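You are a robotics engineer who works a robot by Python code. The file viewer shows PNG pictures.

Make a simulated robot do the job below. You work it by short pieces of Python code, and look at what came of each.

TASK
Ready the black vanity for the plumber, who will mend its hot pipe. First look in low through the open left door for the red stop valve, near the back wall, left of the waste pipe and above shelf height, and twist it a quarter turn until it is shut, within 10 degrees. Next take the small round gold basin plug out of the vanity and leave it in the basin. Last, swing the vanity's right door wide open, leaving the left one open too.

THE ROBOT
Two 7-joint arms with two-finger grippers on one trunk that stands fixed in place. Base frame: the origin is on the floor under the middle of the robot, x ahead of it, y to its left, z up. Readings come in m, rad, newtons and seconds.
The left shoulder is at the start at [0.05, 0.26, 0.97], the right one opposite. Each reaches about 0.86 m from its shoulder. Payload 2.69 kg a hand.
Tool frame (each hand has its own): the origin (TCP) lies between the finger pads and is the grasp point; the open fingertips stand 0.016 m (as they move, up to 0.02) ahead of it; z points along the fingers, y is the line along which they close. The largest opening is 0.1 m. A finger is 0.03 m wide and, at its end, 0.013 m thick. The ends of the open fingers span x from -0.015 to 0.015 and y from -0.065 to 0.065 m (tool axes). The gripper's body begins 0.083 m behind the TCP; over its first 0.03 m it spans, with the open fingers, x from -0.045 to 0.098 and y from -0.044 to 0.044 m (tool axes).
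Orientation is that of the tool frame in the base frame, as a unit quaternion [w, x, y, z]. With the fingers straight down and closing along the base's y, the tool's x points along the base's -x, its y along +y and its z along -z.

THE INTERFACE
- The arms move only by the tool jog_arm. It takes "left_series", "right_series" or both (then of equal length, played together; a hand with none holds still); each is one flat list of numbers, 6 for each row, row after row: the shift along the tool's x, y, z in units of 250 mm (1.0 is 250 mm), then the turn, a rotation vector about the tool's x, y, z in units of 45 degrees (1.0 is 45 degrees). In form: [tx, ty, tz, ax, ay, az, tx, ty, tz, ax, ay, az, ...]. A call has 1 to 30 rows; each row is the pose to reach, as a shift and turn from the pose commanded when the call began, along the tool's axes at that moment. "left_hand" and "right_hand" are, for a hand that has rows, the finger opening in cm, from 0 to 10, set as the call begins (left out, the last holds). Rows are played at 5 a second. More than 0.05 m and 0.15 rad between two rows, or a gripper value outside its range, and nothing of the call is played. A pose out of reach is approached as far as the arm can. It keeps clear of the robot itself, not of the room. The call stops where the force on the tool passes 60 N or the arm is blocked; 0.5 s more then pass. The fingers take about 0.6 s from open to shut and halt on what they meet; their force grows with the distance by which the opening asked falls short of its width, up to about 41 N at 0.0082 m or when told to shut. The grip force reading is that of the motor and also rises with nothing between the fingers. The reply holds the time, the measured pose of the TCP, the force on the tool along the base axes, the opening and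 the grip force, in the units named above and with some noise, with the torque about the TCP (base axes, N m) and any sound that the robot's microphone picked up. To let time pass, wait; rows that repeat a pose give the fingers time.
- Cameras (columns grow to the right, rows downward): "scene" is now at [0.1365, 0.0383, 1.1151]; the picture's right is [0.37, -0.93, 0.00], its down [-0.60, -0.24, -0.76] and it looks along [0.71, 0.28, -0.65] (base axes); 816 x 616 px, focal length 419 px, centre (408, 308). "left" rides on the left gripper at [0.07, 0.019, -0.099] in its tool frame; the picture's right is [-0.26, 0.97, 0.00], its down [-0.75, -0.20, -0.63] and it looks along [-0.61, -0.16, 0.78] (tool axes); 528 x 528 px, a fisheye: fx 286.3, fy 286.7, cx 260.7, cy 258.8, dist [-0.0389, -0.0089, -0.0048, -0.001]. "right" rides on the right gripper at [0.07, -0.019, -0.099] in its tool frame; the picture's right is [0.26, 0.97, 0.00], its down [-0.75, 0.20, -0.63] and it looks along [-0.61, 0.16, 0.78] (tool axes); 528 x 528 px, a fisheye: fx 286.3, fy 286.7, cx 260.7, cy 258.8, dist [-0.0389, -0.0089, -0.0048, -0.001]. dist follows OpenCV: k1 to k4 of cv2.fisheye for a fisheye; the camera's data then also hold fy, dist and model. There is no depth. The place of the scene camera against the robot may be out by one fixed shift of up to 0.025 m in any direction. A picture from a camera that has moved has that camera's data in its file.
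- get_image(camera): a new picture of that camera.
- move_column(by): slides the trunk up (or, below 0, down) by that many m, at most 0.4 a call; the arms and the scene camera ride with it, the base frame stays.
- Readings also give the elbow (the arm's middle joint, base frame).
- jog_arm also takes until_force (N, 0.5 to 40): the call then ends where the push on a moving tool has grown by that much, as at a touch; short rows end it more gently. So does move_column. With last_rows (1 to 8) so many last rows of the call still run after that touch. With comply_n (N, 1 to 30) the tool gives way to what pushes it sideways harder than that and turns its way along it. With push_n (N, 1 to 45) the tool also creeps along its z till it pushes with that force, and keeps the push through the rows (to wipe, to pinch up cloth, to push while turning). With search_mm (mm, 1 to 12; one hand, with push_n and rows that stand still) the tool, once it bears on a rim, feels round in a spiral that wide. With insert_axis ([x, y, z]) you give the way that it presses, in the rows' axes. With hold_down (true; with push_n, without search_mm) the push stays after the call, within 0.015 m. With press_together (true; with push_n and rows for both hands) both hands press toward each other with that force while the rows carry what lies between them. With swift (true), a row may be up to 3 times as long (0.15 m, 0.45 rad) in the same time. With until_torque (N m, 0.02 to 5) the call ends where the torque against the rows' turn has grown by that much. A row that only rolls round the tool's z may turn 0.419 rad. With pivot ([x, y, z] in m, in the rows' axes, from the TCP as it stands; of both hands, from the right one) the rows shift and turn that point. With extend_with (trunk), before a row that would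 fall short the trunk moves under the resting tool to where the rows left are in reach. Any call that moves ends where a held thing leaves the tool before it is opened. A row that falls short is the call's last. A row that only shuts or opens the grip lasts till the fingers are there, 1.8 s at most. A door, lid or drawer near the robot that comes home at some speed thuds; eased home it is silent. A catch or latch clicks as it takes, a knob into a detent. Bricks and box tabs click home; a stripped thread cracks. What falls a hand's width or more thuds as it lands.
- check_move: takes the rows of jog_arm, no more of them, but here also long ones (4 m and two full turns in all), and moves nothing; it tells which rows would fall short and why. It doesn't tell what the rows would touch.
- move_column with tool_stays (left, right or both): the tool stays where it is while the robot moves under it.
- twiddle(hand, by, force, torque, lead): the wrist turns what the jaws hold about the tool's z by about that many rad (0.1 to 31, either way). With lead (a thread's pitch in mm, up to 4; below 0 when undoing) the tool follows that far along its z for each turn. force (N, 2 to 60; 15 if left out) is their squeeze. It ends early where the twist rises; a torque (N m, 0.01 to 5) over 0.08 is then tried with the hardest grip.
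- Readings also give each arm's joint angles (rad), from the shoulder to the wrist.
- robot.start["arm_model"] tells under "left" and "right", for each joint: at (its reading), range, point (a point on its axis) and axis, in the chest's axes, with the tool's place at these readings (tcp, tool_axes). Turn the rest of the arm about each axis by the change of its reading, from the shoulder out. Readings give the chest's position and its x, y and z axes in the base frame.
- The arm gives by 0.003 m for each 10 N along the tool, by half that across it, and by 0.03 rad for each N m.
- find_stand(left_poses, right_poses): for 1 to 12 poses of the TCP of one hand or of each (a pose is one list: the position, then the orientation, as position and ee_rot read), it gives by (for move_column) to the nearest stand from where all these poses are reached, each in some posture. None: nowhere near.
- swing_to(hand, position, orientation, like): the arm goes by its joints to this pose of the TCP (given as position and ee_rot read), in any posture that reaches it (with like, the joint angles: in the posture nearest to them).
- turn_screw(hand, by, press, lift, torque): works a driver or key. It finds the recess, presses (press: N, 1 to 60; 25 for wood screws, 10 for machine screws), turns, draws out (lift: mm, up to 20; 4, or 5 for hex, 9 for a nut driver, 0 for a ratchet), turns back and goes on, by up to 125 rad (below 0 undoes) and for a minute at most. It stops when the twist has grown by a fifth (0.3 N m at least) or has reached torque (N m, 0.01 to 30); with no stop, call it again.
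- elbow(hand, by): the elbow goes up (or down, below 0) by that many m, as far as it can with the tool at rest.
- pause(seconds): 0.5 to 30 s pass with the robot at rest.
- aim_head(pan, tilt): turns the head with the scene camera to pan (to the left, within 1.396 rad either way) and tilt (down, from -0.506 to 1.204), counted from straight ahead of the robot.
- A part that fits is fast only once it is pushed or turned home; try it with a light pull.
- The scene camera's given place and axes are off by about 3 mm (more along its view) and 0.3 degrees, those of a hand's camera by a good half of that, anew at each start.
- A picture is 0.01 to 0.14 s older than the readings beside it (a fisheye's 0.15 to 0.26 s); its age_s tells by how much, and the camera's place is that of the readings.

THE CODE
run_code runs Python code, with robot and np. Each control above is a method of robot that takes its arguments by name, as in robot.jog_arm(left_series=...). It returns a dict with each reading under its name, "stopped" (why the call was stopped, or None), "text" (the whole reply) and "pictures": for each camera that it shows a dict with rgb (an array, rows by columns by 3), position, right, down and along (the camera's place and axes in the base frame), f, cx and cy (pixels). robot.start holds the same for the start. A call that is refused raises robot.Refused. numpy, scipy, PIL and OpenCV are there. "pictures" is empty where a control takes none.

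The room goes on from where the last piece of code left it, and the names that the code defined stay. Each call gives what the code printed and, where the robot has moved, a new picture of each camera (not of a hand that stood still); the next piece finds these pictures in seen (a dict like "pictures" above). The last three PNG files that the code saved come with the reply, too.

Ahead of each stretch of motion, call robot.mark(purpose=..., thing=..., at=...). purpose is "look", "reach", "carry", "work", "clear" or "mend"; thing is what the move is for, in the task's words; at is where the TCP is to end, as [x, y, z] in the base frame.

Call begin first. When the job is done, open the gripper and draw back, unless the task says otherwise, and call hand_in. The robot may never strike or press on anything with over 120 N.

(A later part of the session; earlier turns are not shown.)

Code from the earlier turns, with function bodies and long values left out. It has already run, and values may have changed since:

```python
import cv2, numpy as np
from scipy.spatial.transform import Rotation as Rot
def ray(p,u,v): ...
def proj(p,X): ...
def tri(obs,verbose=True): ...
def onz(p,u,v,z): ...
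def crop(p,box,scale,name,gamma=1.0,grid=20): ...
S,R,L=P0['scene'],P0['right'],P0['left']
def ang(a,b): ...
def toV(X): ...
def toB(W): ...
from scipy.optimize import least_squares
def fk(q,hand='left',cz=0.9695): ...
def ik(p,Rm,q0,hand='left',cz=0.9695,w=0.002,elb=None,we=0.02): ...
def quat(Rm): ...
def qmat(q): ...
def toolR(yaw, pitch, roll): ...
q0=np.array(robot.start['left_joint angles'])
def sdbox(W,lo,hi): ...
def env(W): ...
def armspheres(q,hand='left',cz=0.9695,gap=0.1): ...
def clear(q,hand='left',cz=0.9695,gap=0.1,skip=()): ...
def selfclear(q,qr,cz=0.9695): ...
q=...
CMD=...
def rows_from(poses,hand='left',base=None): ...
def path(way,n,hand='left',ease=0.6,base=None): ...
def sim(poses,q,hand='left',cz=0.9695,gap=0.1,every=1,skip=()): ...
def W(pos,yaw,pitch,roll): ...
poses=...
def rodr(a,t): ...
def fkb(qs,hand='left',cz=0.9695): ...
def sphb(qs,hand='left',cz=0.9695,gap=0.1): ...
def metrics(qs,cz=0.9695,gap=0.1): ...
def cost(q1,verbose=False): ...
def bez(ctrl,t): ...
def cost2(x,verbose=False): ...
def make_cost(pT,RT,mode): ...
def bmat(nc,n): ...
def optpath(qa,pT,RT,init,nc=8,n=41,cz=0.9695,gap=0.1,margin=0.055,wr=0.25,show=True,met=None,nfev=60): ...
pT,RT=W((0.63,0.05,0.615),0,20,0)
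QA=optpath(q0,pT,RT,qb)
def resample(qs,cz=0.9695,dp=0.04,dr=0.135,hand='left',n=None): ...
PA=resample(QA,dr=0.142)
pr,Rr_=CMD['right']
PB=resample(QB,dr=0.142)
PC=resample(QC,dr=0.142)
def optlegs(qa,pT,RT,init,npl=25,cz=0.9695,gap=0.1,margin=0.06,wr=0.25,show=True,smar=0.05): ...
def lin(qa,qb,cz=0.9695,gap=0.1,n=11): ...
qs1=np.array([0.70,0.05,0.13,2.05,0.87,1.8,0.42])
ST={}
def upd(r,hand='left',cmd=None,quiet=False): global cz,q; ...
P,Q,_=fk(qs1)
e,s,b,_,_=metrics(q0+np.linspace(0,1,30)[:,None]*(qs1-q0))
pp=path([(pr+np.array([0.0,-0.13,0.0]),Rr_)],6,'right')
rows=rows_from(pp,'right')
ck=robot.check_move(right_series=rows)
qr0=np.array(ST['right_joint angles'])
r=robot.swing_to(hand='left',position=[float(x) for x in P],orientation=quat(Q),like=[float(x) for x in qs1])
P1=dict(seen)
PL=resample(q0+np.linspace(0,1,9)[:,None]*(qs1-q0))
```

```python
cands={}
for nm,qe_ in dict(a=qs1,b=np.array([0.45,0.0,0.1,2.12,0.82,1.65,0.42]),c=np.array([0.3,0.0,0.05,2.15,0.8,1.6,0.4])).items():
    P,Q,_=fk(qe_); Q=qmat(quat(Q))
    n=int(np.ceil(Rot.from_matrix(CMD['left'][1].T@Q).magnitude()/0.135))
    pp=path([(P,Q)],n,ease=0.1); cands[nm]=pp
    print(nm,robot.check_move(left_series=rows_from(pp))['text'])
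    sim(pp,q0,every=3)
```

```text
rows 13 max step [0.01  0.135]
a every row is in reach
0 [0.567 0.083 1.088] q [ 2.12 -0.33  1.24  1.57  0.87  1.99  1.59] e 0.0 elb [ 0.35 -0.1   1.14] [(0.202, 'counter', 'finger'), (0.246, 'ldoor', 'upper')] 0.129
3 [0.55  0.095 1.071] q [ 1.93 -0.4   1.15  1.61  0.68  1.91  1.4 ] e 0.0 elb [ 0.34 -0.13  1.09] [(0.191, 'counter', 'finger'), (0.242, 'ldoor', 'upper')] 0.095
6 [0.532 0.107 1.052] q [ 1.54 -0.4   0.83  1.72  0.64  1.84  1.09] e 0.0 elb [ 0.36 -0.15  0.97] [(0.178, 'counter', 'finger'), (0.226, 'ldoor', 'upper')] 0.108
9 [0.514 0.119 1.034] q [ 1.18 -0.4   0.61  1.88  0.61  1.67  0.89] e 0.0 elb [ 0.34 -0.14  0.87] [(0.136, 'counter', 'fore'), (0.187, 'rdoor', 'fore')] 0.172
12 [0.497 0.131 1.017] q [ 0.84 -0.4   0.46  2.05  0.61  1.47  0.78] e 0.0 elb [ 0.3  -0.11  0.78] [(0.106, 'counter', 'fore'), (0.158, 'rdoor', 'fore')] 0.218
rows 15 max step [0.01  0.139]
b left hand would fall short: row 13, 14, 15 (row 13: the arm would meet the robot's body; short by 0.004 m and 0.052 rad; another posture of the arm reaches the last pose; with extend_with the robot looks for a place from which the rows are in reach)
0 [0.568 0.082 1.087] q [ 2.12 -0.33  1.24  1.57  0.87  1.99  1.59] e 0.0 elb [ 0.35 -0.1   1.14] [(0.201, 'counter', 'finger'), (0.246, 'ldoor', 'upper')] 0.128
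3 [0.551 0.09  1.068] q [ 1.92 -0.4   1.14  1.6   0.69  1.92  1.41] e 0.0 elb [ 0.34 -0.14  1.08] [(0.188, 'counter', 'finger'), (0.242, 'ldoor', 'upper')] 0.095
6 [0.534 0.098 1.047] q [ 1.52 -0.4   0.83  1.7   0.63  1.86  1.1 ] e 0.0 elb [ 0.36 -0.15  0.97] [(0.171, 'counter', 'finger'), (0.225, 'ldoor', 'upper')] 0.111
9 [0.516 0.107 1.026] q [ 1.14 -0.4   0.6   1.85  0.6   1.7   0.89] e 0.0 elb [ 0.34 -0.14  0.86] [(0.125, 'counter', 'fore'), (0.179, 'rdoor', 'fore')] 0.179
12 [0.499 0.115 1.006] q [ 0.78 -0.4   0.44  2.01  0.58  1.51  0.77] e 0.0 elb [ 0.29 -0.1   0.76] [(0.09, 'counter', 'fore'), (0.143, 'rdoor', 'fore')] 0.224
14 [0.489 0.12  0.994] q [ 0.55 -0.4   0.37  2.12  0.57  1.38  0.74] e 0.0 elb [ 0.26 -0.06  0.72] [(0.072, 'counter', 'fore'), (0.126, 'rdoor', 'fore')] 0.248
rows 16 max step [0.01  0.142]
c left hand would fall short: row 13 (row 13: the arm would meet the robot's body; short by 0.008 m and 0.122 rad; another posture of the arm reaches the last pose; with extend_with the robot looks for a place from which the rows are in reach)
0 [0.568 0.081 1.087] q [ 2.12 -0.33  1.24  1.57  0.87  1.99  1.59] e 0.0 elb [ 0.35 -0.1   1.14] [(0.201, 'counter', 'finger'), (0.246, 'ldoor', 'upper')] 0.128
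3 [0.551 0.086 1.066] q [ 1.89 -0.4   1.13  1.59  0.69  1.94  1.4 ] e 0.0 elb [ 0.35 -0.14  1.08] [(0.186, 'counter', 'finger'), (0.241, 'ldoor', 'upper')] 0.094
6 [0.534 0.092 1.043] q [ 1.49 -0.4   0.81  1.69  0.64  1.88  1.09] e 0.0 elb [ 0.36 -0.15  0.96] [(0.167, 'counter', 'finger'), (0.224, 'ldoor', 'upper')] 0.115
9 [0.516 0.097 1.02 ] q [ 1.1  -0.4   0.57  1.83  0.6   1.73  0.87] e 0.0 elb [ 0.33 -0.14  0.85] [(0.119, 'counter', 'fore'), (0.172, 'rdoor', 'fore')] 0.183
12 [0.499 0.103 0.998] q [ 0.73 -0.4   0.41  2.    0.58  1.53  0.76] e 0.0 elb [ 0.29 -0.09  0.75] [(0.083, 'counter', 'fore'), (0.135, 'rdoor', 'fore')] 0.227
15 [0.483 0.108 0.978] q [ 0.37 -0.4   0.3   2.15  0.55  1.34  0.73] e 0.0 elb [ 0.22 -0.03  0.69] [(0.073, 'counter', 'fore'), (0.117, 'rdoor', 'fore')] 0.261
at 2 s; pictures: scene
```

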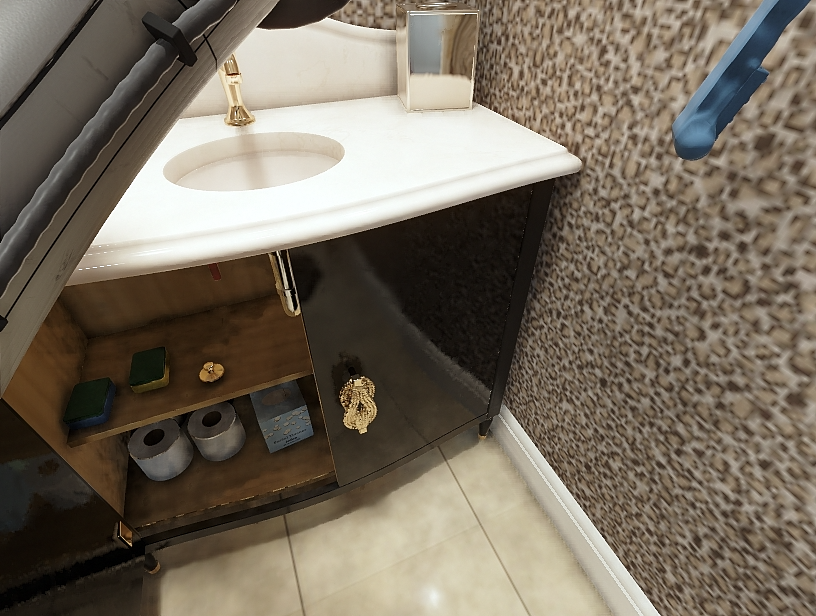

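```python
def go(pp,hand='left',grip=None,check=True,quiet=False,**kw):
    rows=rows_from(pp,hand)
    if check:
        ck=robot.check_move(**{hand+'_series':rows}); 
        assert 'every row' in ck['text'], ck['text']
    a={hand+'_series':rows}
    if grip is not None: a[hand+'_hand']=grip
    r=robot.jog_arm(**a,**kw); upd(r,hand,cmd=pp[-1],quiet=quiet); return r
def fl(x): return [float(v) for v in x]
robot.mark(purpose='look',thing='red stop valve',at=fl(pT))
r=go(cands['a'],grip=7)
```

```text
rows 13 max step [0.01  0.135]
time_s: 4.8
left_position: [0.2596, 0.4441, 1.0182]
left_ee_rot: [-0.65, 0.214, 0.674, 0.278]
left_wrist_force: [0.8, 0.3, -0.3]
left_wrist_torque: [0.0, 0.0, -0.03]
left_finger_gap: 0.07
left_grip_force: 0.1
left_joint angles: [0.803, -0.328, 0.398, 2.049, 0.66, 1.515, 0.712]
left_elbow: [0.2899, 0.1598, 0.7638]
right_position: [0.3716, -0.0644, 1.0567]
right_ee_rot: [0.0, 0.0, 1.0, 0.0]
right_wrist_force: [0.2, 0.1, 0.8]
right_wrist_torque: [0.03, -0.05, 0.02]
right_finger_gap: 0.1
right_grip_force: 0.0
right_joint angles: [2.274, 0.37, -1.522, 1.621, -0.883, 1.812, -1.787]
right_elbow: [0.2889, -0.3608, 1.1738]
left joints allow a turn about the tool's z of: [0.0, -2.618]
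trunk travel left (down, up): [-0.028, 0.295]
chest position: [0.0006, -0.0003, 0.9692]
chest axes: [[1.0, 0.0, -0.0002], [0.0, 1.0, 0.0001], [0.0002, -0.0001, 1.0]]
head pan, tilt: [0.379, 0.705]
TCP(V) [0.4976 0.1305 1.0182] z [-0.0737  0.9973 -0.0003] x [-0.0963 -0.0068  0.9953] elbow(V) [ 0.318  -0.092   0.7638]
at 5 s; pictures: scene, left
```

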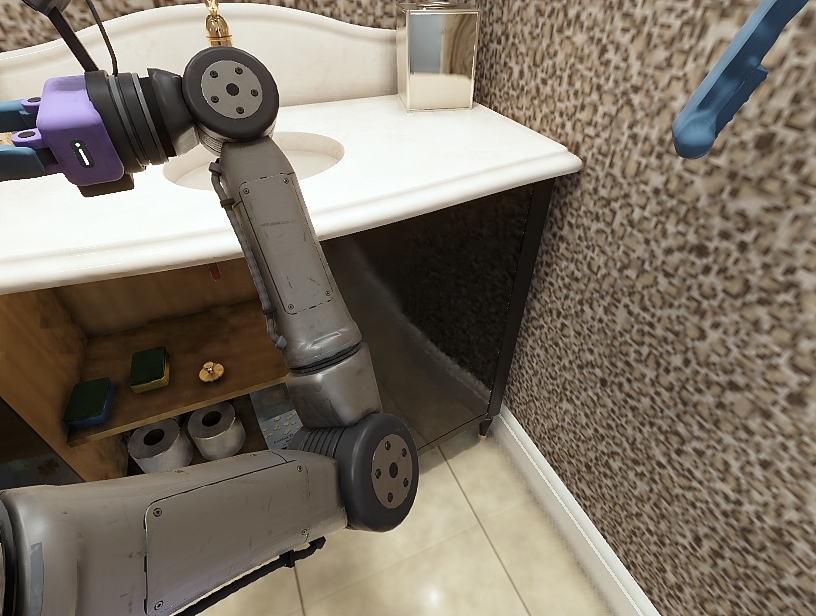

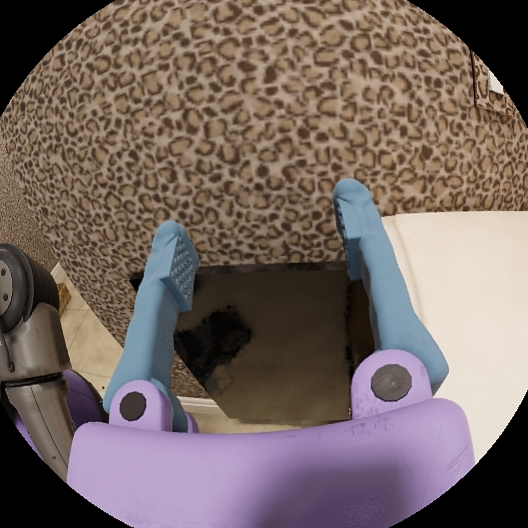

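```python
P2=dict(seen); L2_=P2['left']
for uv in [(130,273),(200,267),(340,262),(200,274),(340,270)]: print(uv,toV(onz(L2_,*uv,0.82)))
for uv in [(230,418),(330,421)]: print(uv,toV(onz(L2_,*uv,0.17)))
for uv in [(385,216),(450,212),(520,211)]: print(uv,toV(onz(L2_,*uv,0.86)))
QA2=optpath(q,pT,RT,QA[12:],margin=0.06,gap=0.07)
PA2=resample(QA2,dr=0.135)
sim(PA2,q,every=3,gap=0.07)
print(robot.check_move(left_series=rows_from(PA2))['text'])
```

```text
(130, 273) [0.2167 0.3548 0.82  ]
(200, 267) [0.3529 0.3561 0.82  ]
(340, 262) [0.5655 0.3416 0.82  ]
(200, 274) [0.3569 0.3394 0.82  ]
(340, 270) [0.5631 0.3248 0.82  ]
(230, 418) [0.2378 0.3321 0.17  ]
(330, 421) [0.5695 0.3164 0.17  ]
(385, 216) [0.6445 0.3917 0.86  ]
(450, 212) [0.7667 0.394  0.86  ]
(520, 211) [0.9607 0.3937 0.86  ]
len 0.459 rot 3.52 env 0.06 self 0.229 body 0.04 1.048
[ 0.8  -0.33  0.4   2.05  0.66  1.52  0.71] [0.498 0.13  1.018] z [-0.07  1.   -0.  ] x [-0.09 -0.01  1.  ] elb [ 0.32 -0.09  0.76] 0.101
[ 0.44 -0.23  0.27  2.13  0.71  1.48  0.59] [0.491 0.127 0.978] z [0.01 0.96 0.29] x [ 0.09 -0.29  0.95] elb [ 0.28 -0.01  0.69] 0.061
[ 0.1  -0.19  0.19  2.19  0.72  1.43  0.53] [0.481 0.123 0.937] z [0.15 0.84 0.53] x [ 0.25 -0.55  0.8 ] elb [0.21 0.07 0.65] 0.072
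[-0.18 -0.18  0.18  2.18  0.68  1.34  0.51] [0.479 0.118 0.893] z [0.32 0.65 0.69] x [ 0.37 -0.75  0.55] elb [0.15 0.14 0.65] 0.063
[-0.38 -0.19  0.22  2.14  0.62  1.22  0.52] [0.486 0.114 0.846] z [0.49 0.43 0.76] x [ 0.43 -0.88  0.22] elb [0.11 0.18 0.66] 0.065
[-0.5  -0.2   0.29  2.09  0.53  1.05  0.5 ] [0.502 0.109 0.801] z [0.66 0.2  0.73] x [ 0.41 -0.9  -0.13] elb [0.08 0.2  0.68] 0.06
[-0.55 -0.2   0.37  2.07  0.41  0.8   0.49] [0.528 0.101 0.759] z [ 0.8  -0.01  0.6 ] x [ 0.33 -0.83 -0.45] elb [0.07 0.22 0.68] 0.069
[-0.54 -0.21  0.47  2.08  0.24  0.49  0.5 ] [0.559 0.093 0.722] z [ 0.9  -0.17  0.4 ] x [ 0.19 -0.67 -0.71] elb [0.07 0.21 0.68] 0.062
[-0.49 -0.21  0.52  2.1   0.    0.13  0.53] [0.589 0.083 0.685] z [ 0.96 -0.23  0.14] x [ 0.02 -0.46 -0.89] elb [0.08 0.2  0.67] 0.07
[-0.39 -0.21  0.5   2.11 -0.3  -0.24  0.56] [0.613 0.068 0.65 ] z [ 0.98 -0.17 -0.12] x [-0.16 -0.22 -0.96] elb [0.1  0.18 0.66] 0.086
[-0.24 -0.21  0.42  2.05 -0.61 -0.6   0.55] [0.63  0.05  0.615] z [ 0.94 -0.   -0.34] x [-0.34 -0.   -0.94] elb [0.13 0.15 0.65] 0.097
0 [0.496 0.129 1.003] q [ 0.69 -0.34  0.39  2.08  0.64  1.47  0.71] e 0.0 elb [ 0.3  -0.08  0.74] [(0.086, 'counter', 'fore'), (0.14, 'rdoor', 'fore')] 0.243
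3 [0.486 0.125 0.959] q [ 0.33 -0.39  0.35  2.16  0.59  1.34  0.71] e 0.0 elb [ 0.22 -0.02  0.68] [(0.065, 'counter', 'body'), (0.11, 'rdoor', 'fore')] 0.282
6 [0.479 0.12  0.912] q [-0.01 -0.4   0.32  2.19  0.54  1.25  0.71] e 0.0 elb [0.14 0.05 0.66] [(0.059, 'counter', 'cam'), (0.131, 'rdoor', 'cam')] 0.335
9 [0.482 0.116 0.862] q [-0.27 -0.38  0.33  2.16  0.47  1.16  0.7 ] e 0.0 elb [0.09 0.11 0.67] [(0.067, 'counter', 'finger'), (0.119, 'ldoor', 'upper')] 0.382
12 [0.497 0.11  0.812] q [-0.43 -0.34  0.37  2.11  0.4   1.03  0.66] e 0.0 elb [0.07 0.16 0.68] [(0.06, 'counter', 'finger'), (0.105, 'ldoor', 'upper')] 0.395
15 [0.524 0.103 0.765] q [-0.52 -0.27  0.41  2.07  0.33  0.82  0.58] e 0.0 elb [0.06 0.19 0.68] [(0.07, 'counter', 'finger'), (0.092, 'ldoor', 'fore')] 0.404
18 [0.559 0.094 0.723] q [-0.55 -0.2   0.46  2.07  0.27  0.5   0.47] e 0.0 elb [0.07 0.22 0.68] [(0.061, 'counter', 'finger'), (0.064, 'ldoor', 'fore')] 0.41
21 [0.592 0.081 0.681] q [-0.49 -0.2   0.51  2.1   0.17  0.09  0.34] e 0.0 elb [0.08 0.21 0.67] [(0.068, 'ldoor', 'fore'), (0.097, 'counter', 'finger')] 0.408
24 [0.618 0.064 0.642] q [-0.29 -0.32  0.57  2.11 -0.08 -0.3   0.17] e 0.0 elb [0.1  0.14 0.66] [(0.107, 'ldoor', 'upper'), (0.114, 'rdoor', 'finger')] 0.389
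26 [0.63  0.05  0.615] q [-0.13 -0.4   0.6   2.05 -0.41 -0.49  0.17] e 0.0 elb [0.12 0.08 0.66] [(0.1, 'rdoor', 'finger'), (0.121, 'counter', 'body')] 0.373
rows 27 max step [0.019 0.133]
left hand would fall short: row 25, 26, 27 (row 25: the arm would meet the robot's body; short by 0.005 m and 1.99 rad; another posture of the arm reaches the last pose; with extend_with the robot looks for a place from which the rows are in reach)
at 5 s; pictures: scene
```

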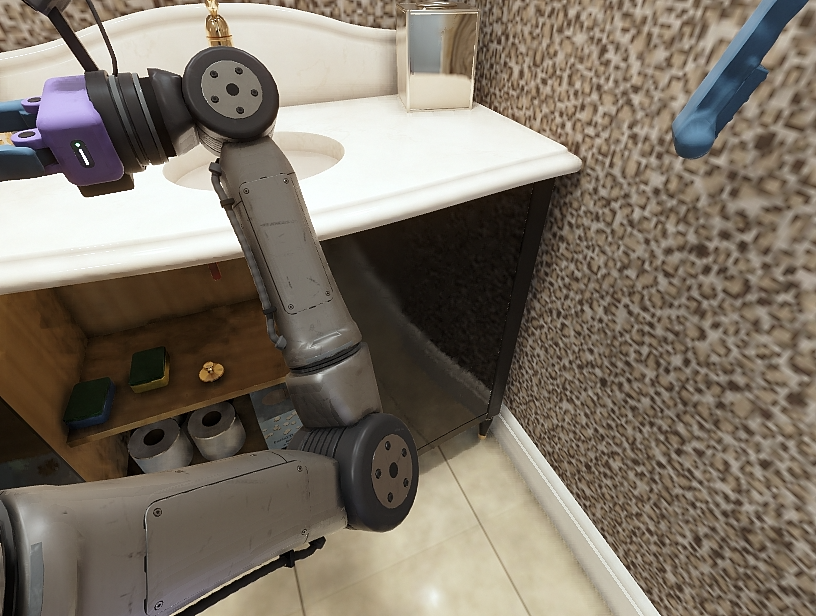

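```python
C2={}
for nm,end in dict(a=W((0.635,0.06,0.63),-8,12,0),b=W((0.64,0.06,0.635),-12,10,0),c=W((0.65,0.05,0.625),-10,12,0)).items():
    Qp=optpath(q,*end,QA2,margin=0.06,gap=0.07,show=False); pp=resample(Qp,dr=0.125); pp[-1]=end
    C2[nm]=pp; sim(pp,q,every=40,gap=0.07)
    print(nm,robot.check_move(left_series=rows_from(pp))['text'])
```

```text
len 0.448 rot 3.38 env 0.06 self 0.229 body 0.04 0.964
0 [0.496 0.129 1.004] q [ 0.7  -0.34  0.39  2.07  0.64  1.47  0.71] e 0.0 elb [ 0.3  -0.08  0.74] [(0.086, 'counter', 'fore'), (0.141, 'rdoor', 'fore')] 0.242
27 [0.635 0.06  0.63 ] q [-0.25 -0.26  0.57  2.05 -0.14 -0.33  0.06] e 0.0 elb [0.12 0.14 0.65] [(0.102, 'ldoor', 'upper'), (0.11, 'rdoor', 'finger')] 0.39
rows 28 max step [0.017 0.124]
a left hand would fall short: row 27, 28 (row 27: the arm would meet the robot's body; short by 0.007 m and 2.601 rad; another posture of the arm reaches the last pose; with extend_with the robot looks for a place from which the rows are in reach)
len 0.447 rot 3.34 env 0.06 self 0.229 body 0.04 0.945
0 [0.496 0.128 1.004] q [ 0.7  -0.35  0.39  2.07  0.64  1.47  0.7 ] e 0.0 elb [ 0.3  -0.08  0.74] [(0.087, 'counter', 'fore'), (0.141, 'rdoor', 'fore')] 0.241
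26 [0.64  0.06  0.635] q [-0.3  -0.17  0.54  2.03 -0.04 -0.3   0.05] e 0.0 elb [0.13 0.17 0.65] [(0.087, 'ldoor', 'fore'), (0.11, 'rdoor', 'finger')] 0.399
rows 27 max step [0.018 0.127]
b left hand would fall short: row 26, 27 (row 26: the arm would meet the robot's body; short by 0.007 m and 2.635 rad; another posture of the arm reaches the last pose; with extend_with the robot looks for a place from which the rows are in reach)
len 0.463 rot 3.37 env 0.06 self 0.229 body 0.04 0.974
0 [0.496 0.128 1.003] q [ 0.69 -0.35  0.39  2.07  0.64  1.47  0.71] e 0.0 elb [ 0.3  -0.08  0.74] [(0.086, 'counter', 'fore'), (0.14, 'rdoor', 'fore')] 0.242
26 [0.65  0.05  0.625] q [-0.22 -0.22  0.56  1.99 -0.09 -0.33  0.03] e 0.0 elb [0.14 0.14 0.65] [(0.098, 'ldoor', 'upper'), (0.1, 'rdoor', 'finger')] 0.391
rows 27 max step [0.019 0.128]
c left hand would fall short: row 26, 27 (row 26: joint 6 at its end (1 is at the shoulder); short by 0.012 m and 3.962 rad; another posture of the arm reaches the last pose; with extend_with the robot looks for a place from which the rows are in reach)
at 5 s; pictures: scene
```

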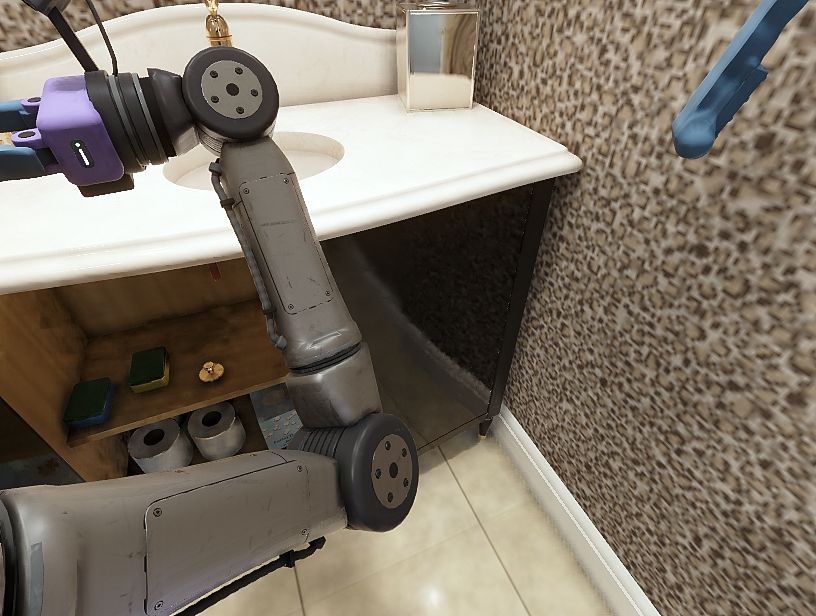

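```python
def rows_from(poses,hand='left',base=None):
    p0,R0=base or CMD[hand]; out=[]; pp,Rp=p0,R0; mx=[0,0,0]; last=np.zeros(3)
    for p,Rm in poses:
        rv=Rot.from_matrix(R0.T@Rm).as_rotvec(); a=np.linalg.norm(rv)
        if a>1:
            alt=rv*(a-2*np.pi)/a
            if np.linalg.norm(alt-last)<np.linalg.norm(rv-last): rv=alt
        out+=list(R0.T@(p-p0)/0.25)+list(rv/(np.pi/4))
        mx=[max(mx[0],np.linalg.norm(p-pp)),max(mx[1],Rot.from_matrix(Rp.T@Rm).magnitude()),max(mx[2],np.linalg.norm(rv-last))]; pp,Rp=p,Rm; last=rv
    print('rows',len(poses),'max step',np.round(mx,3))
    return [float(x) for x in out]
C2['o']=PA2
for nm,pp in C2.items(): print(nm,robot.check_move(left_series=rows_from(pp))['text'])
```

```text
rows 28 max step [0.017 0.124 0.129]
a every row is in reach
rows 27 max step [0.018 0.127 0.127]
b every row is in reach
rows 27 max step [0.019 0.128 0.129]
c every row is in reach
rows 27 max step [0.019 0.133 0.153]
o every row is in reach
at 5 s; pictures: scene
```

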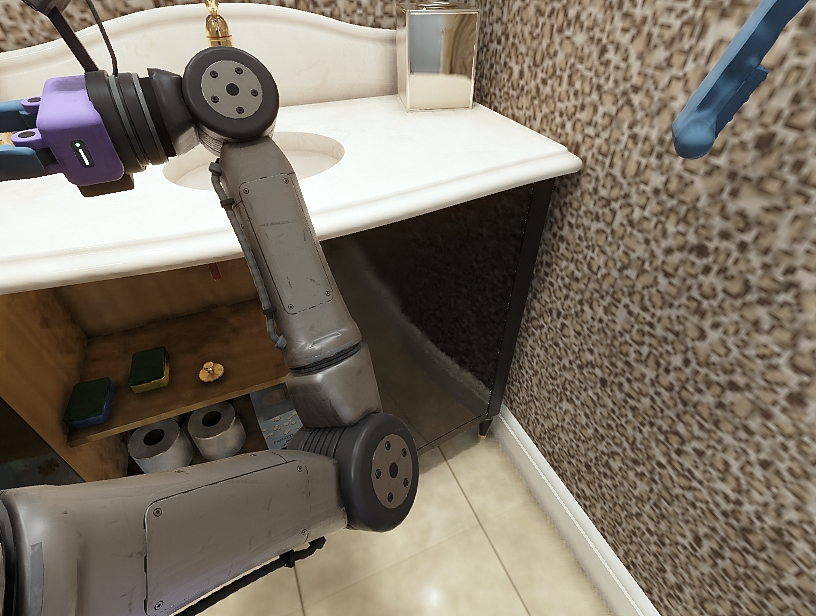

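```python
end=W((0.635,0.055,0.62),-4,17,0)
Qp=optpath(q,*end,QA2,margin=0.06,gap=0.07,show=False); pp=resample(Qp,dr=0.125); pp[-1]=end
sim(pp,q,every=4,gap=0.07)
robot.mark(purpose='look',thing='red stop valve',at=fl(end[0]))
r=go(pp)
```

```text
len 0.456 rot 3.46 env 0.06 self 0.229 body 0.04 1.013
0 [0.496 0.129 1.004] q [ 0.69 -0.34  0.39  2.08  0.64  1.47  0.71] e 0.0 elb [ 0.3  -0.08  0.74] [(0.086, 'counter', 'fore'), (0.14, 'rdoor', 'fore')] 0.242
4 [0.481 0.123 0.946] q [ 0.23 -0.4   0.34  2.17  0.57  1.32  0.71] e 0.0 elb [ 0.2  -0.    0.68] [(0.072, 'counter', 'body'), (0.115, 'rdoor', 'fore')] 0.294
8 [0.478 0.116 0.886] q [-0.15 -0.4   0.32  2.17  0.5   1.22  0.7 ] e 0.0 elb [0.11 0.08 0.66] [(0.064, 'counter', 'cam'), (0.125, 'ldoor', 'upper')] 0.36
12 [0.493 0.109 0.822] q [-0.38 -0.35  0.36  2.1   0.4   1.08  0.65] e 0.0 elb [0.07 0.14 0.67] [(0.061, 'counter', 'finger'), (0.109, 'ldoor', 'upper')] 0.391
16 [0.526 0.1   0.762] q [-0.5  -0.28  0.42  2.05  0.31  0.83  0.54] e 0.0 elb [0.06 0.19 0.68] [(0.07, 'counter', 'finger'), (0.094, 'ldoor', 'upper')] 0.403
20 [0.571 0.088 0.709] q [-0.52 -0.2   0.48  2.06  0.22  0.42  0.4 ] e 0.0 elb [0.08 0.21 0.68] [(0.068, 'ldoor', 'fore'), (0.069, 'counter', 'finger')] 0.409
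24 [0.612 0.071 0.658] q [-0.39 -0.23  0.54  2.08  0.05 -0.1   0.21] e 0.0 elb [0.1  0.18 0.66] [(0.087, 'ldoor', 'fore'), (0.122, 'rdoor', 'finger')] 0.4
27 [0.635 0.055 0.62 ] q [-0.17 -0.35  0.6   2.05 -0.24 -0.43  0.06] e 0.0 elb [0.12 0.1  0.66] [(0.105, 'rdoor', 'finger'), (0.118, 'ldoor', 'upper')] 0.38
rows 28 max step [0.018 0.127 0.139]
time_s: 12.4
left_position: [0.3958, 0.4852, 0.6352]
left_ee_rot: [0.626, -0.29, 0.707, 0.154]
left_wrist_force: [-0.7, 0.0, 0.7]
left_wrist_torque: [0.0, 0.02, -0.03]
left_finger_gap: 0.07
left_grip_force: 0.0
left_joint angles: [-0.492, 0.18, 0.236, 2.077, 2.248, 0.559, -1.801]
left_elbow: [-0.0873, 0.3232, 0.6735]
right_position: [0.3708, -0.063, 1.0571]
right_ee_rot: [0.0, -0.001, 1.0, 0.0]
right_wrist_force: [0.1, 0.8, 0.6]
right_wrist_torque: [-0.04, -0.01, 0.02]
right_finger_gap: 0.1
right_grip_force: 0.1
right_joint angles: [2.274, 0.368, -1.522, 1.621, -0.883, 1.812, -1.785]
right_elbow: [0.2877, -0.3593, 1.1751]
left joints allow a turn about the tool's z of: [1.92, -0.698]
the left forearm leant on something, up to 41 N
trunk travel left (down, up): [-0.028, 0.295]
chest position: [0.0005, -0.0002, 0.9694]
chest axes: [[1.0, 0.0, 0.0], [0.0, 1.0, 0.0], [0.0, 0.0, 1.0]]
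head pan, tilt: [0.379, 0.705]
hardest press of base, trunk or arm so far: 41 N
stops so far: 1
stopped in row 28 (left hand): the arm was blocked (forearm on something outside); the commanded pose is now the measured one
TCP(V) [0.623  0.0632 0.6352] z [ 0.9739 -0.1521 -0.1684] x [-0.1874 -0.12   -0.9749] elbow(V) [0.1668 0.2903 0.6735]
at 12 s; hardest press of base, trunk or arm so far: 41 N; pictures: scene, left
```

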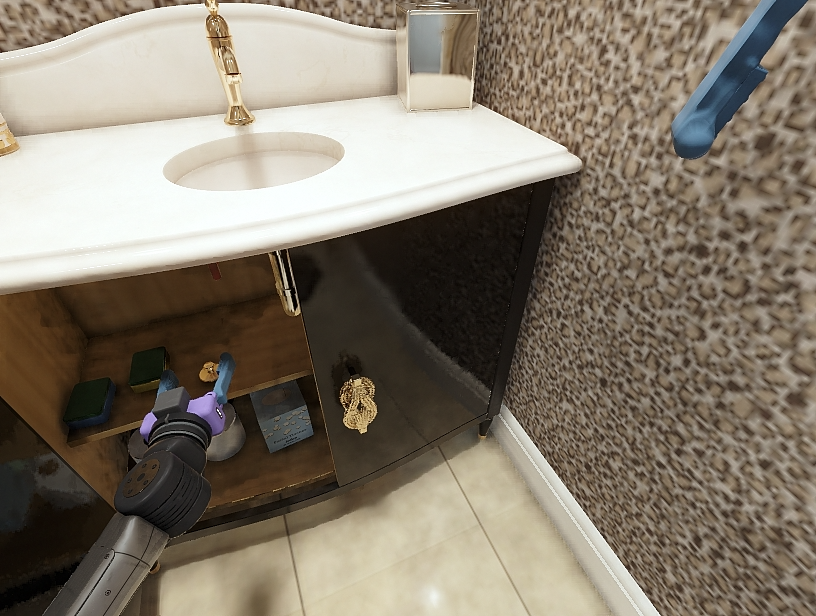

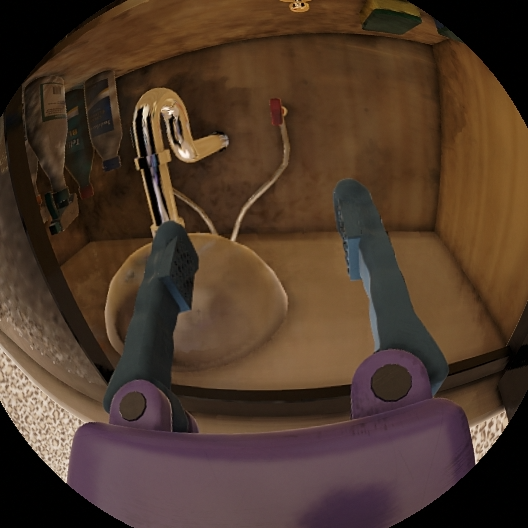

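```python
P3=dict(seen); L3_=P3['left']
crop(L3_,(200,60,340,200),8,'a.png',0.7,10)
crop(L3_,(0,0,528,420),2,'b.png',0.6,40)
crop(L3_,(260,0,440,60),7,'c.png',0.7,10)
X=tri([(P3['scene'],216.5,279),(L3_,275.5,99)]); print('lever tip',toV(X))
# self-motion
p_,R_=CMD['left']; qq=q.copy()
for v in np.arange(0.29,0.05,-0.02):
    qq,e1,e2=ik(p_,R_,qq,elb=toB((0.13,v,0.65)),we=0.2,w=0.001); print(np.round(qq,2),round(e1,4),toV(fk(qq)[2][3]),fk(qq)[2][3])
```

```text
[0.6799 0.7203 0.5568] res [0.0046 0.0046]
lever tip [0.9901 0.0285 0.5568]
[-0.47  0.1   0.28  2.07  2.28  0.49 -1.89] 0.0009 [0.1536 0.2697 0.6691] [-0.0821  0.2993  0.6691]
[-0.46  0.06  0.31  2.07  2.32  0.46 -1.97] 0.0006 [0.1463 0.2571 0.6659] [-0.0783  0.2852  0.6659]
[-0.44  0.01  0.34  2.07  2.37  0.42 -2.05] 0.0003 [0.139  0.2431 0.6631] [-0.0736  0.2702  0.6631]
[-0.42 -0.04  0.37  2.07  2.43  0.38 -2.16] 0.0 [0.1319 0.2278 0.6607] [-0.0678  0.2544  0.6607]
[-0.4  -0.09  0.41  2.07  2.52  0.35 -2.29] 0.0003 [0.1252 0.2112 0.6588] [-0.0608  0.2379  0.6588]
[-0.37 -0.15  0.45  2.07  2.64  0.31 -2.45] 0.0006 [0.1191 0.1933 0.6577] [-0.0524  0.2209  0.6577]
[-0.34 -0.2   0.5   2.07  2.79  0.29 -2.64] 0.0008 [0.1138 0.1743 0.6573] [-0.0428  0.2038  0.6573]
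[-0.33 -0.23  0.52  2.07  2.86  0.28 -2.74] 0.001 [0.1115 0.164  0.6574] [-0.0371  0.1948  0.6574]
[-0.32 -0.24  0.52  2.06  2.86  0.28 -2.75] 0.0017 [0.1107 0.1599 0.6575] [-0.0348  0.1914  0.6575]
[-0.31 -0.25  0.53  2.06  2.86  0.27 -2.76] 0.0024 [0.11   0.1559 0.6576] [-0.0324  0.188   0.6576]
[-0.3  -0.26  0.53  2.06  2.86  0.27 -2.78] 0.0032 [0.1093 0.1518 0.6578] [-0.0301  0.1846  0.6578]
[-0.3  -0.27  0.53  2.06  2.86  0.27 -2.79] 0.0039 [0.1086 0.1478 0.658 ] [-0.0277  0.1813  0.658 ]
at 12 s; hardest press of base, trunk or arm so far: 41 N; pictures: a.png, b.png, c.png
```

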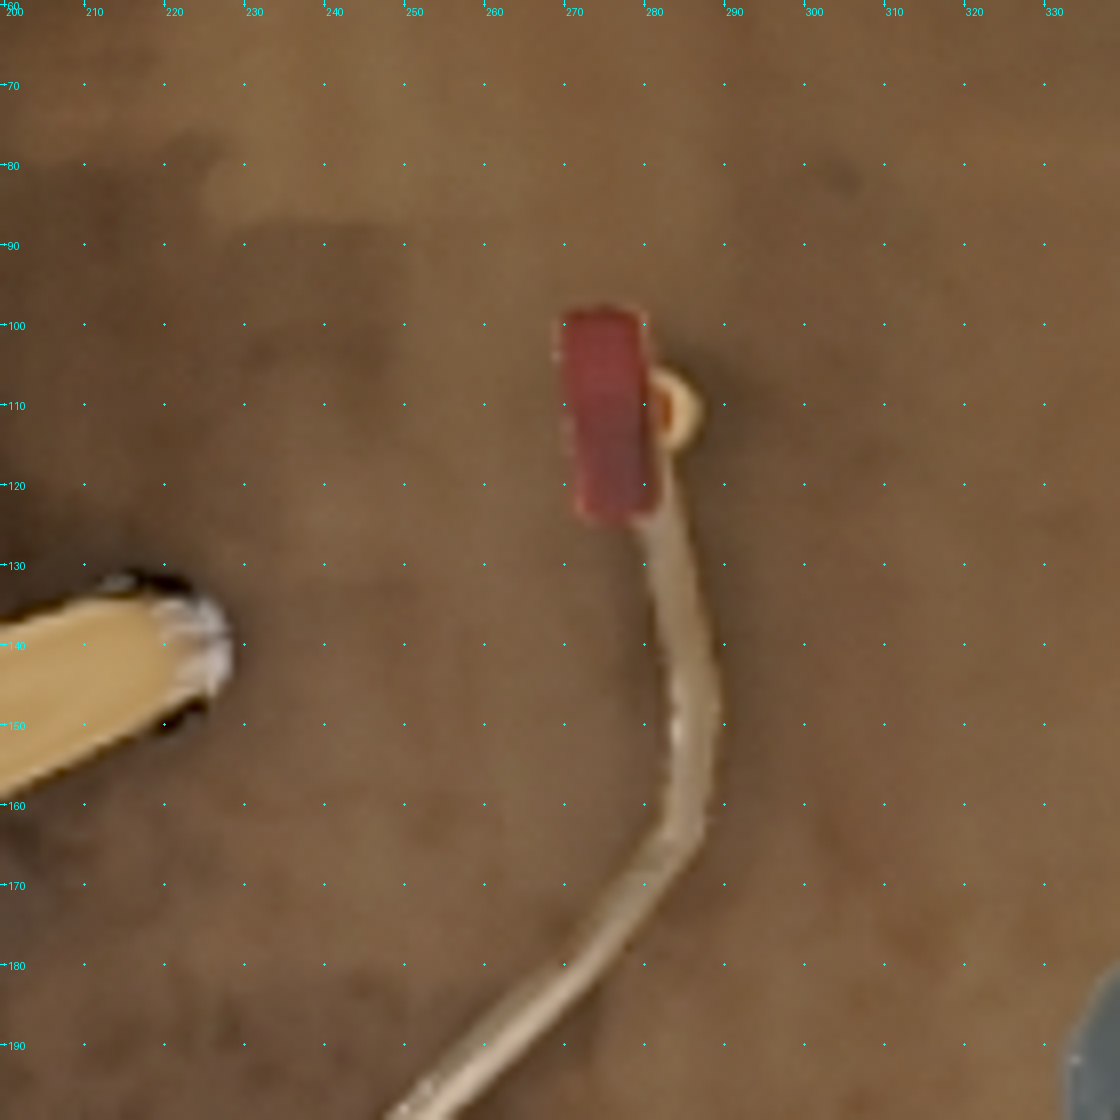

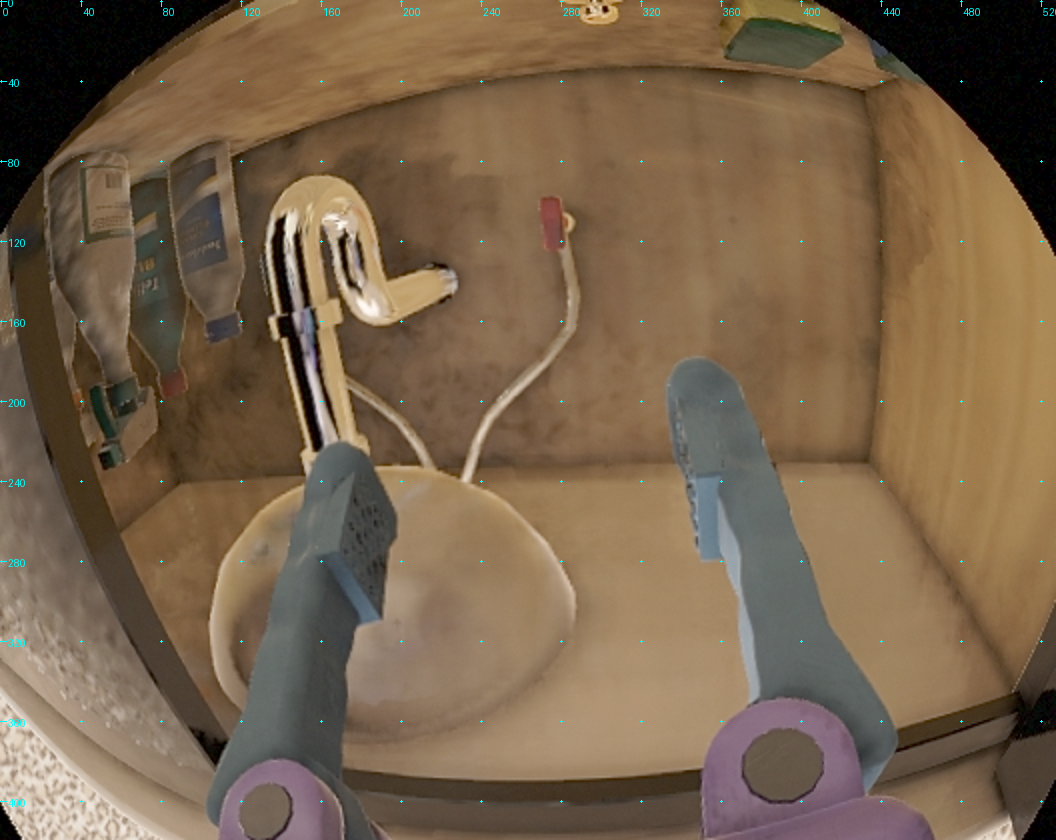

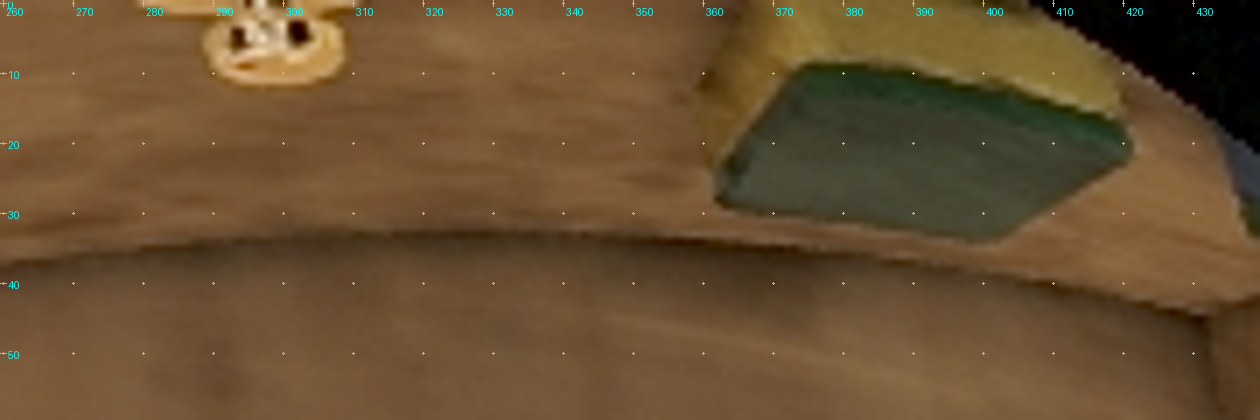

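```python
S3=P3['scene']; R1=P1['right']
for s_ in(1,-1):
    print(proj(S,np.array([0.372,0.0668+s_*0.057,1.0588-0.016])),proj(S,np.array([0.3713,-0.0645+s_*0.057,1.0569-0.016])),proj(S3,p_+R_@np.array([0,s_*0.041,0.018])))
crop(S,(400,40,700,180),4,'a.png',0.8,20)
crop(S3,(60,240,320,440),5,'b.png',0.7,20)
crop(R1,(340,110,528,290),6,'c.png',0.7,20)
```

```text
[421.2681 118.597 ] [677.2531 153.9222] [166.4786 377.9467]
[639.5587 144.7512] [990.6678 192.3549] [221.1009 361.5384]
at 12 s; hardest press of base, trunk or arm so far: 41 N; pictures: a.png, b.png, c.png
```

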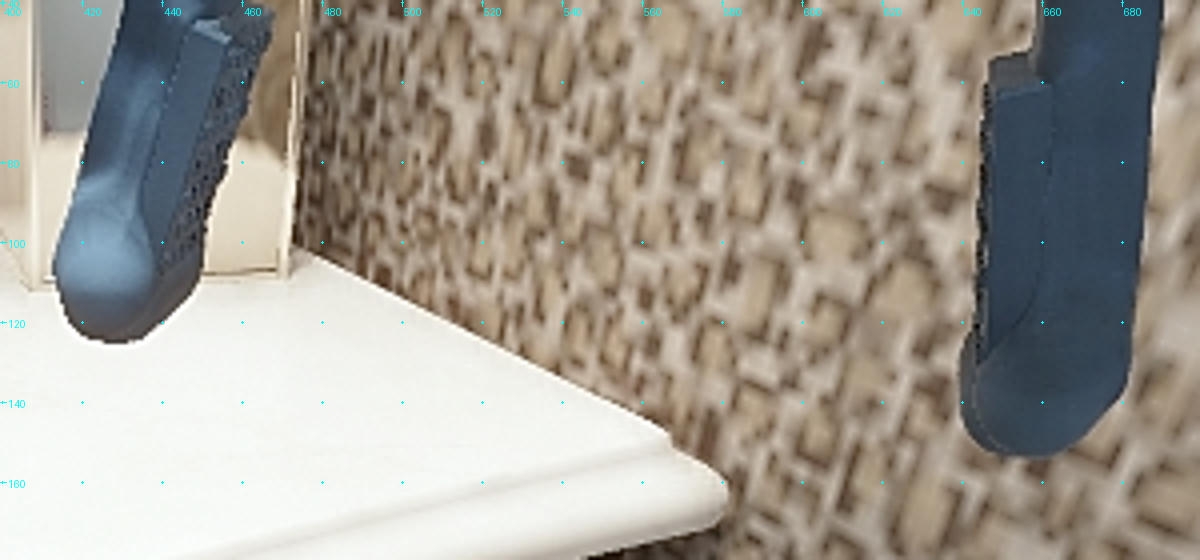

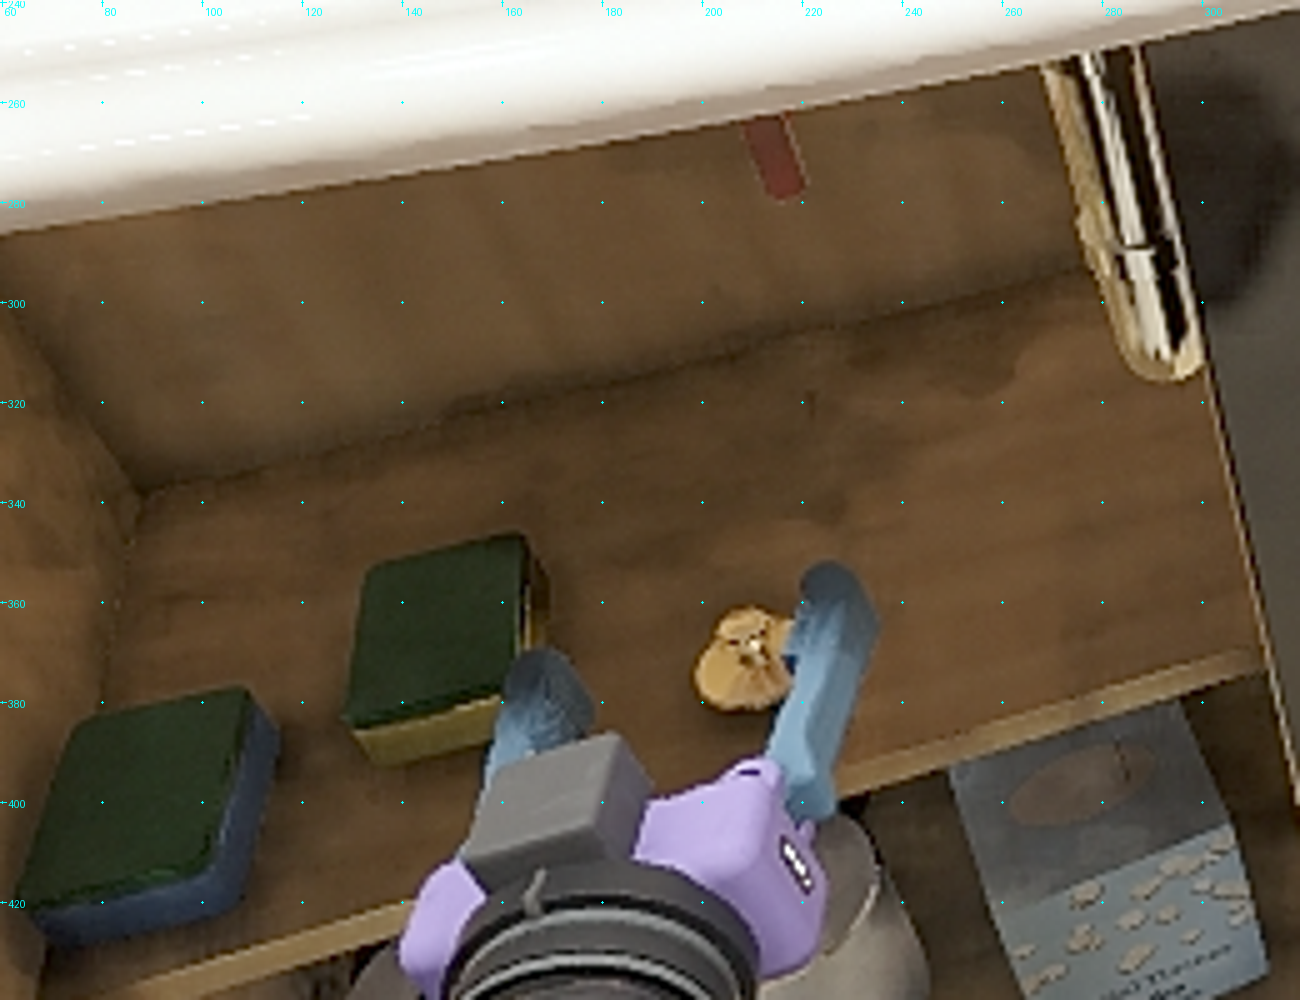

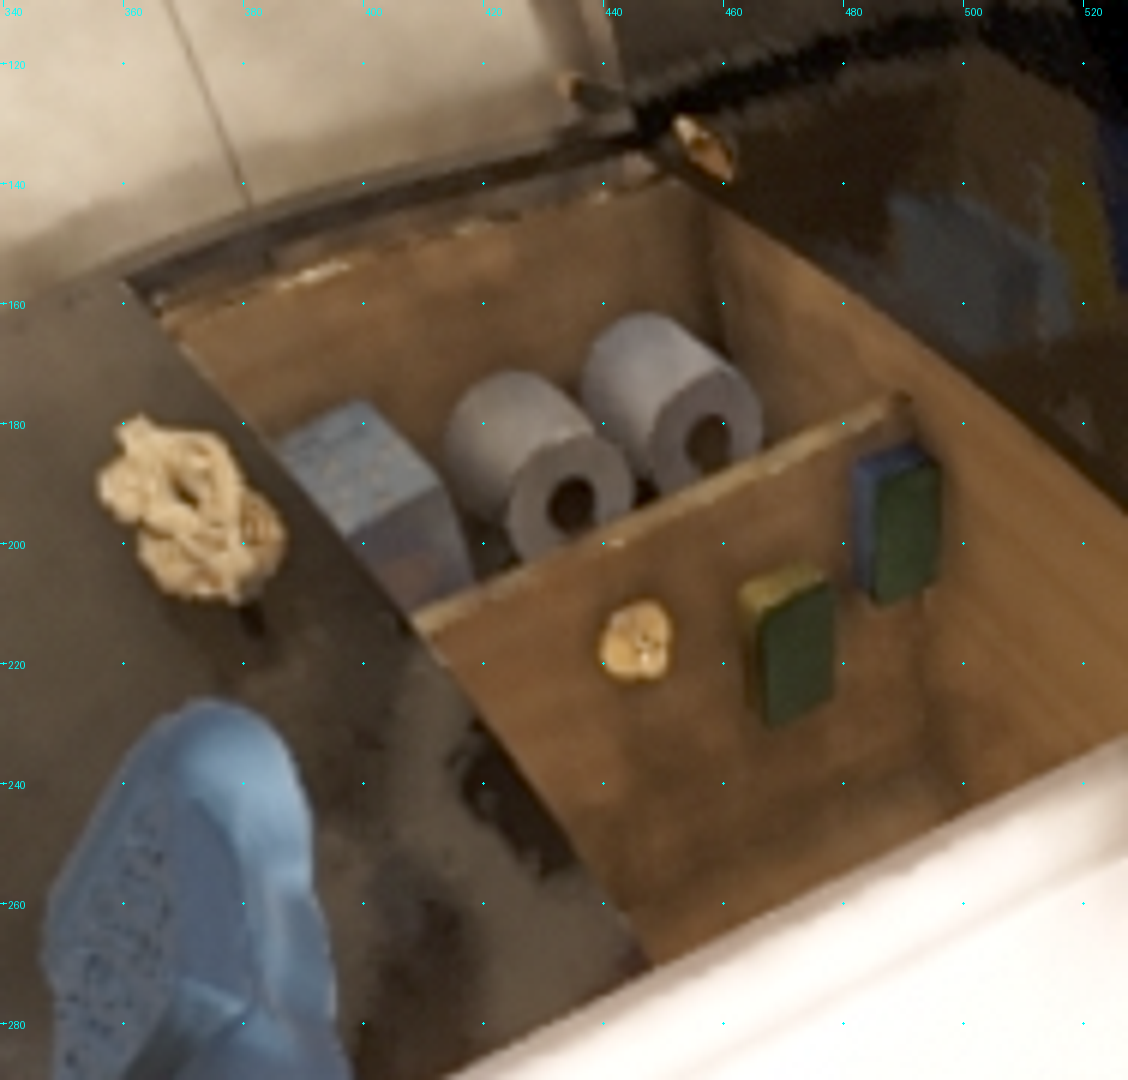

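```python
def adj(p,dp,dr,world=False):
    p=dict(p); A=np.array([p['right'],p['down'],p['along']]).T
    p['position']=np.array(p['position'])+(dp if world else A@dp); A=A@Rot.from_rotvec(dr).as_matrix()
    p['right'],p['down'],p['along']=A.T; return p
CAMS={'S':('s',S),'R0':('r',R),'R1':('r',R1),'L0':('l',L),'L3':('l',L3_)}
OBS={
'spFR':{'S':(159.5,378),'R0':(446,198),'R1':(466,212),'L3':(374.5,9)},
'spBR':{'S':(164,346.5),'R0':(448.5,221.5),'R1':(468,231),'L3':(362,29)},
'spBL':{'S':(133,353),'R0':(460.5,216),'R1':(478,225.5),'L3':(401,34)},
'spFL':{'S':(128.5,383),'R0':(459.5,196),'R1':(478.5,207.5),'L3':(421,21)},
'knob':{'S':(209,366.5),'R1':(447,217.5),'L3':(298.5,7)},
'BL':{'S':(87,337.5),'L3':(432,44.5),'R1':(494,238)},
'doorB':{'S':(338,486),'R0':(330,146),'R1':(360,156.5),'L0':(245,137)},
'roll1':{'S':(153.5,437),'R0':(437.5,170.5),'R1':(457.5,183.5)},
'roll2':{'S':(211,417.5),'R0':(412,182.5),'R1':(434.5,193.5)},
'box1':{'S':(409,111),'R0':(314.5,399.5),'L0':(287,386.5)},
'box2':{'S':(471,109),'R0':(268,406),'L0':(252,399)},
'htop':{'S':(357,380),'R0':(335.5,194),'R1':(378,208.5),'L0':(212,191.5)},
'hbot':{'S':(363,432),'R0':(324,167),'R1':(361.5,179.5),'L0':(225.5,162)},
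'vtip':{'S':(217,278.5),'L3':(274.5,98.5)},
}
KN=[('S',np.array([0.372,0.0668+0.056,1.0588-0.016]),(430,123)),('S',np.array([0.372,0.0668-0.056,1.0588-0.016]),(656,151.5)),('S',np.array([0.3713,-0.0645+0.056,1.0569-0.016]),(692,157)),
    ('S',p_+R_@np.array([0,0.041,0.018]),(169,375)),('S',p_+R_@np.array([0,-0.041,0.018]),(227,358))]
def bundle():
    names=list(OBS); X0=[tri([(CAMS[c][1],*uv) for c,uv in OBS[n].items()],False) for n in names]
    def cams(x):
        pr={'s':(x[0:3],x[3:6]),'r':(x[6:9],x[9:12]),'l':(x[12:15],x[15:18])}
        return {c:adj(p,*pr[t],world=(t=='s')) for c,(t,p) in CAMS.items()}
    sig=np.array([.012]*3+[.005]*3+[.002]*3+[.004]*3+[.002]*3+[.003]*3)
    def f(x):
        C=cams(x); r=[x[:18]/sig]
        for i,n in enumerate(names):
            for c,uv in OBS[n].items(): r.append((proj(C[c],x[18+3*i:21+3*i])-uv)/0.9)
        for c,X,uv in KN: r.append((proj(C[c],X)-uv)/2.5)
        return np.concatenate(r)
    s=least_squares(f,np.r_[np.zeros(18),np.ravel(X0)],loss='soft_l1'); 
    print('cal',s.x[:18].reshape(6,3),'rms',np.sqrt(np.mean(s.fun[18:]**2)))
    out={n:s.x[18+3*i:21+3*i] for i,n in enumerate(names)}
    for n in names: print(n,toV(out[n]))
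    return s.x[:18],out
CAL,PTS=bundle()
def cal(p,t):
    i={'s':0,'r':6,'l':12}[t]; return adj(p,CAL[i:i+3],CAL[i+3:i+6],world=(t=='s'))
```

```text
cal [[ 0.002   0.0044  0.0021]
 [-0.0071 -0.0043 -0.0078]
 [ 0.0003  0.0008 -0.0002]
 [-0.004   0.0054  0.0005]
 [-0.0008 -0.0012 -0.0007]
 [ 0.0018 -0.0006 -0.0007]] rms 0.9509459659339574
spFR [0.8376 0.1788 0.4447]
spBR [0.9285 0.1759 0.4487]
spBL [0.9328 0.2372 0.4478]
spFL [0.847  0.2406 0.4468]
knob [0.8266 0.0889 0.4503]
BL [1.0734 0.3569 0.4141]
doorB [ 0.6144 -0.1029  0.1791]
roll1 [0.8428 0.2581 0.2671]
roll2 [0.8455 0.1333 0.2677]
box1 [ 0.9353 -0.4102  0.8712]
box2 [ 0.8986 -0.5291  0.8723]
htop [ 0.5828 -0.1695  0.5646]
hbot [ 0.5909 -0.1632  0.3846]
vtip [0.9833 0.0313 0.5554]
at 12 s; hardest press of base, trunk or arm so far: 41 N; pictures: none, as the robot has not moved
```

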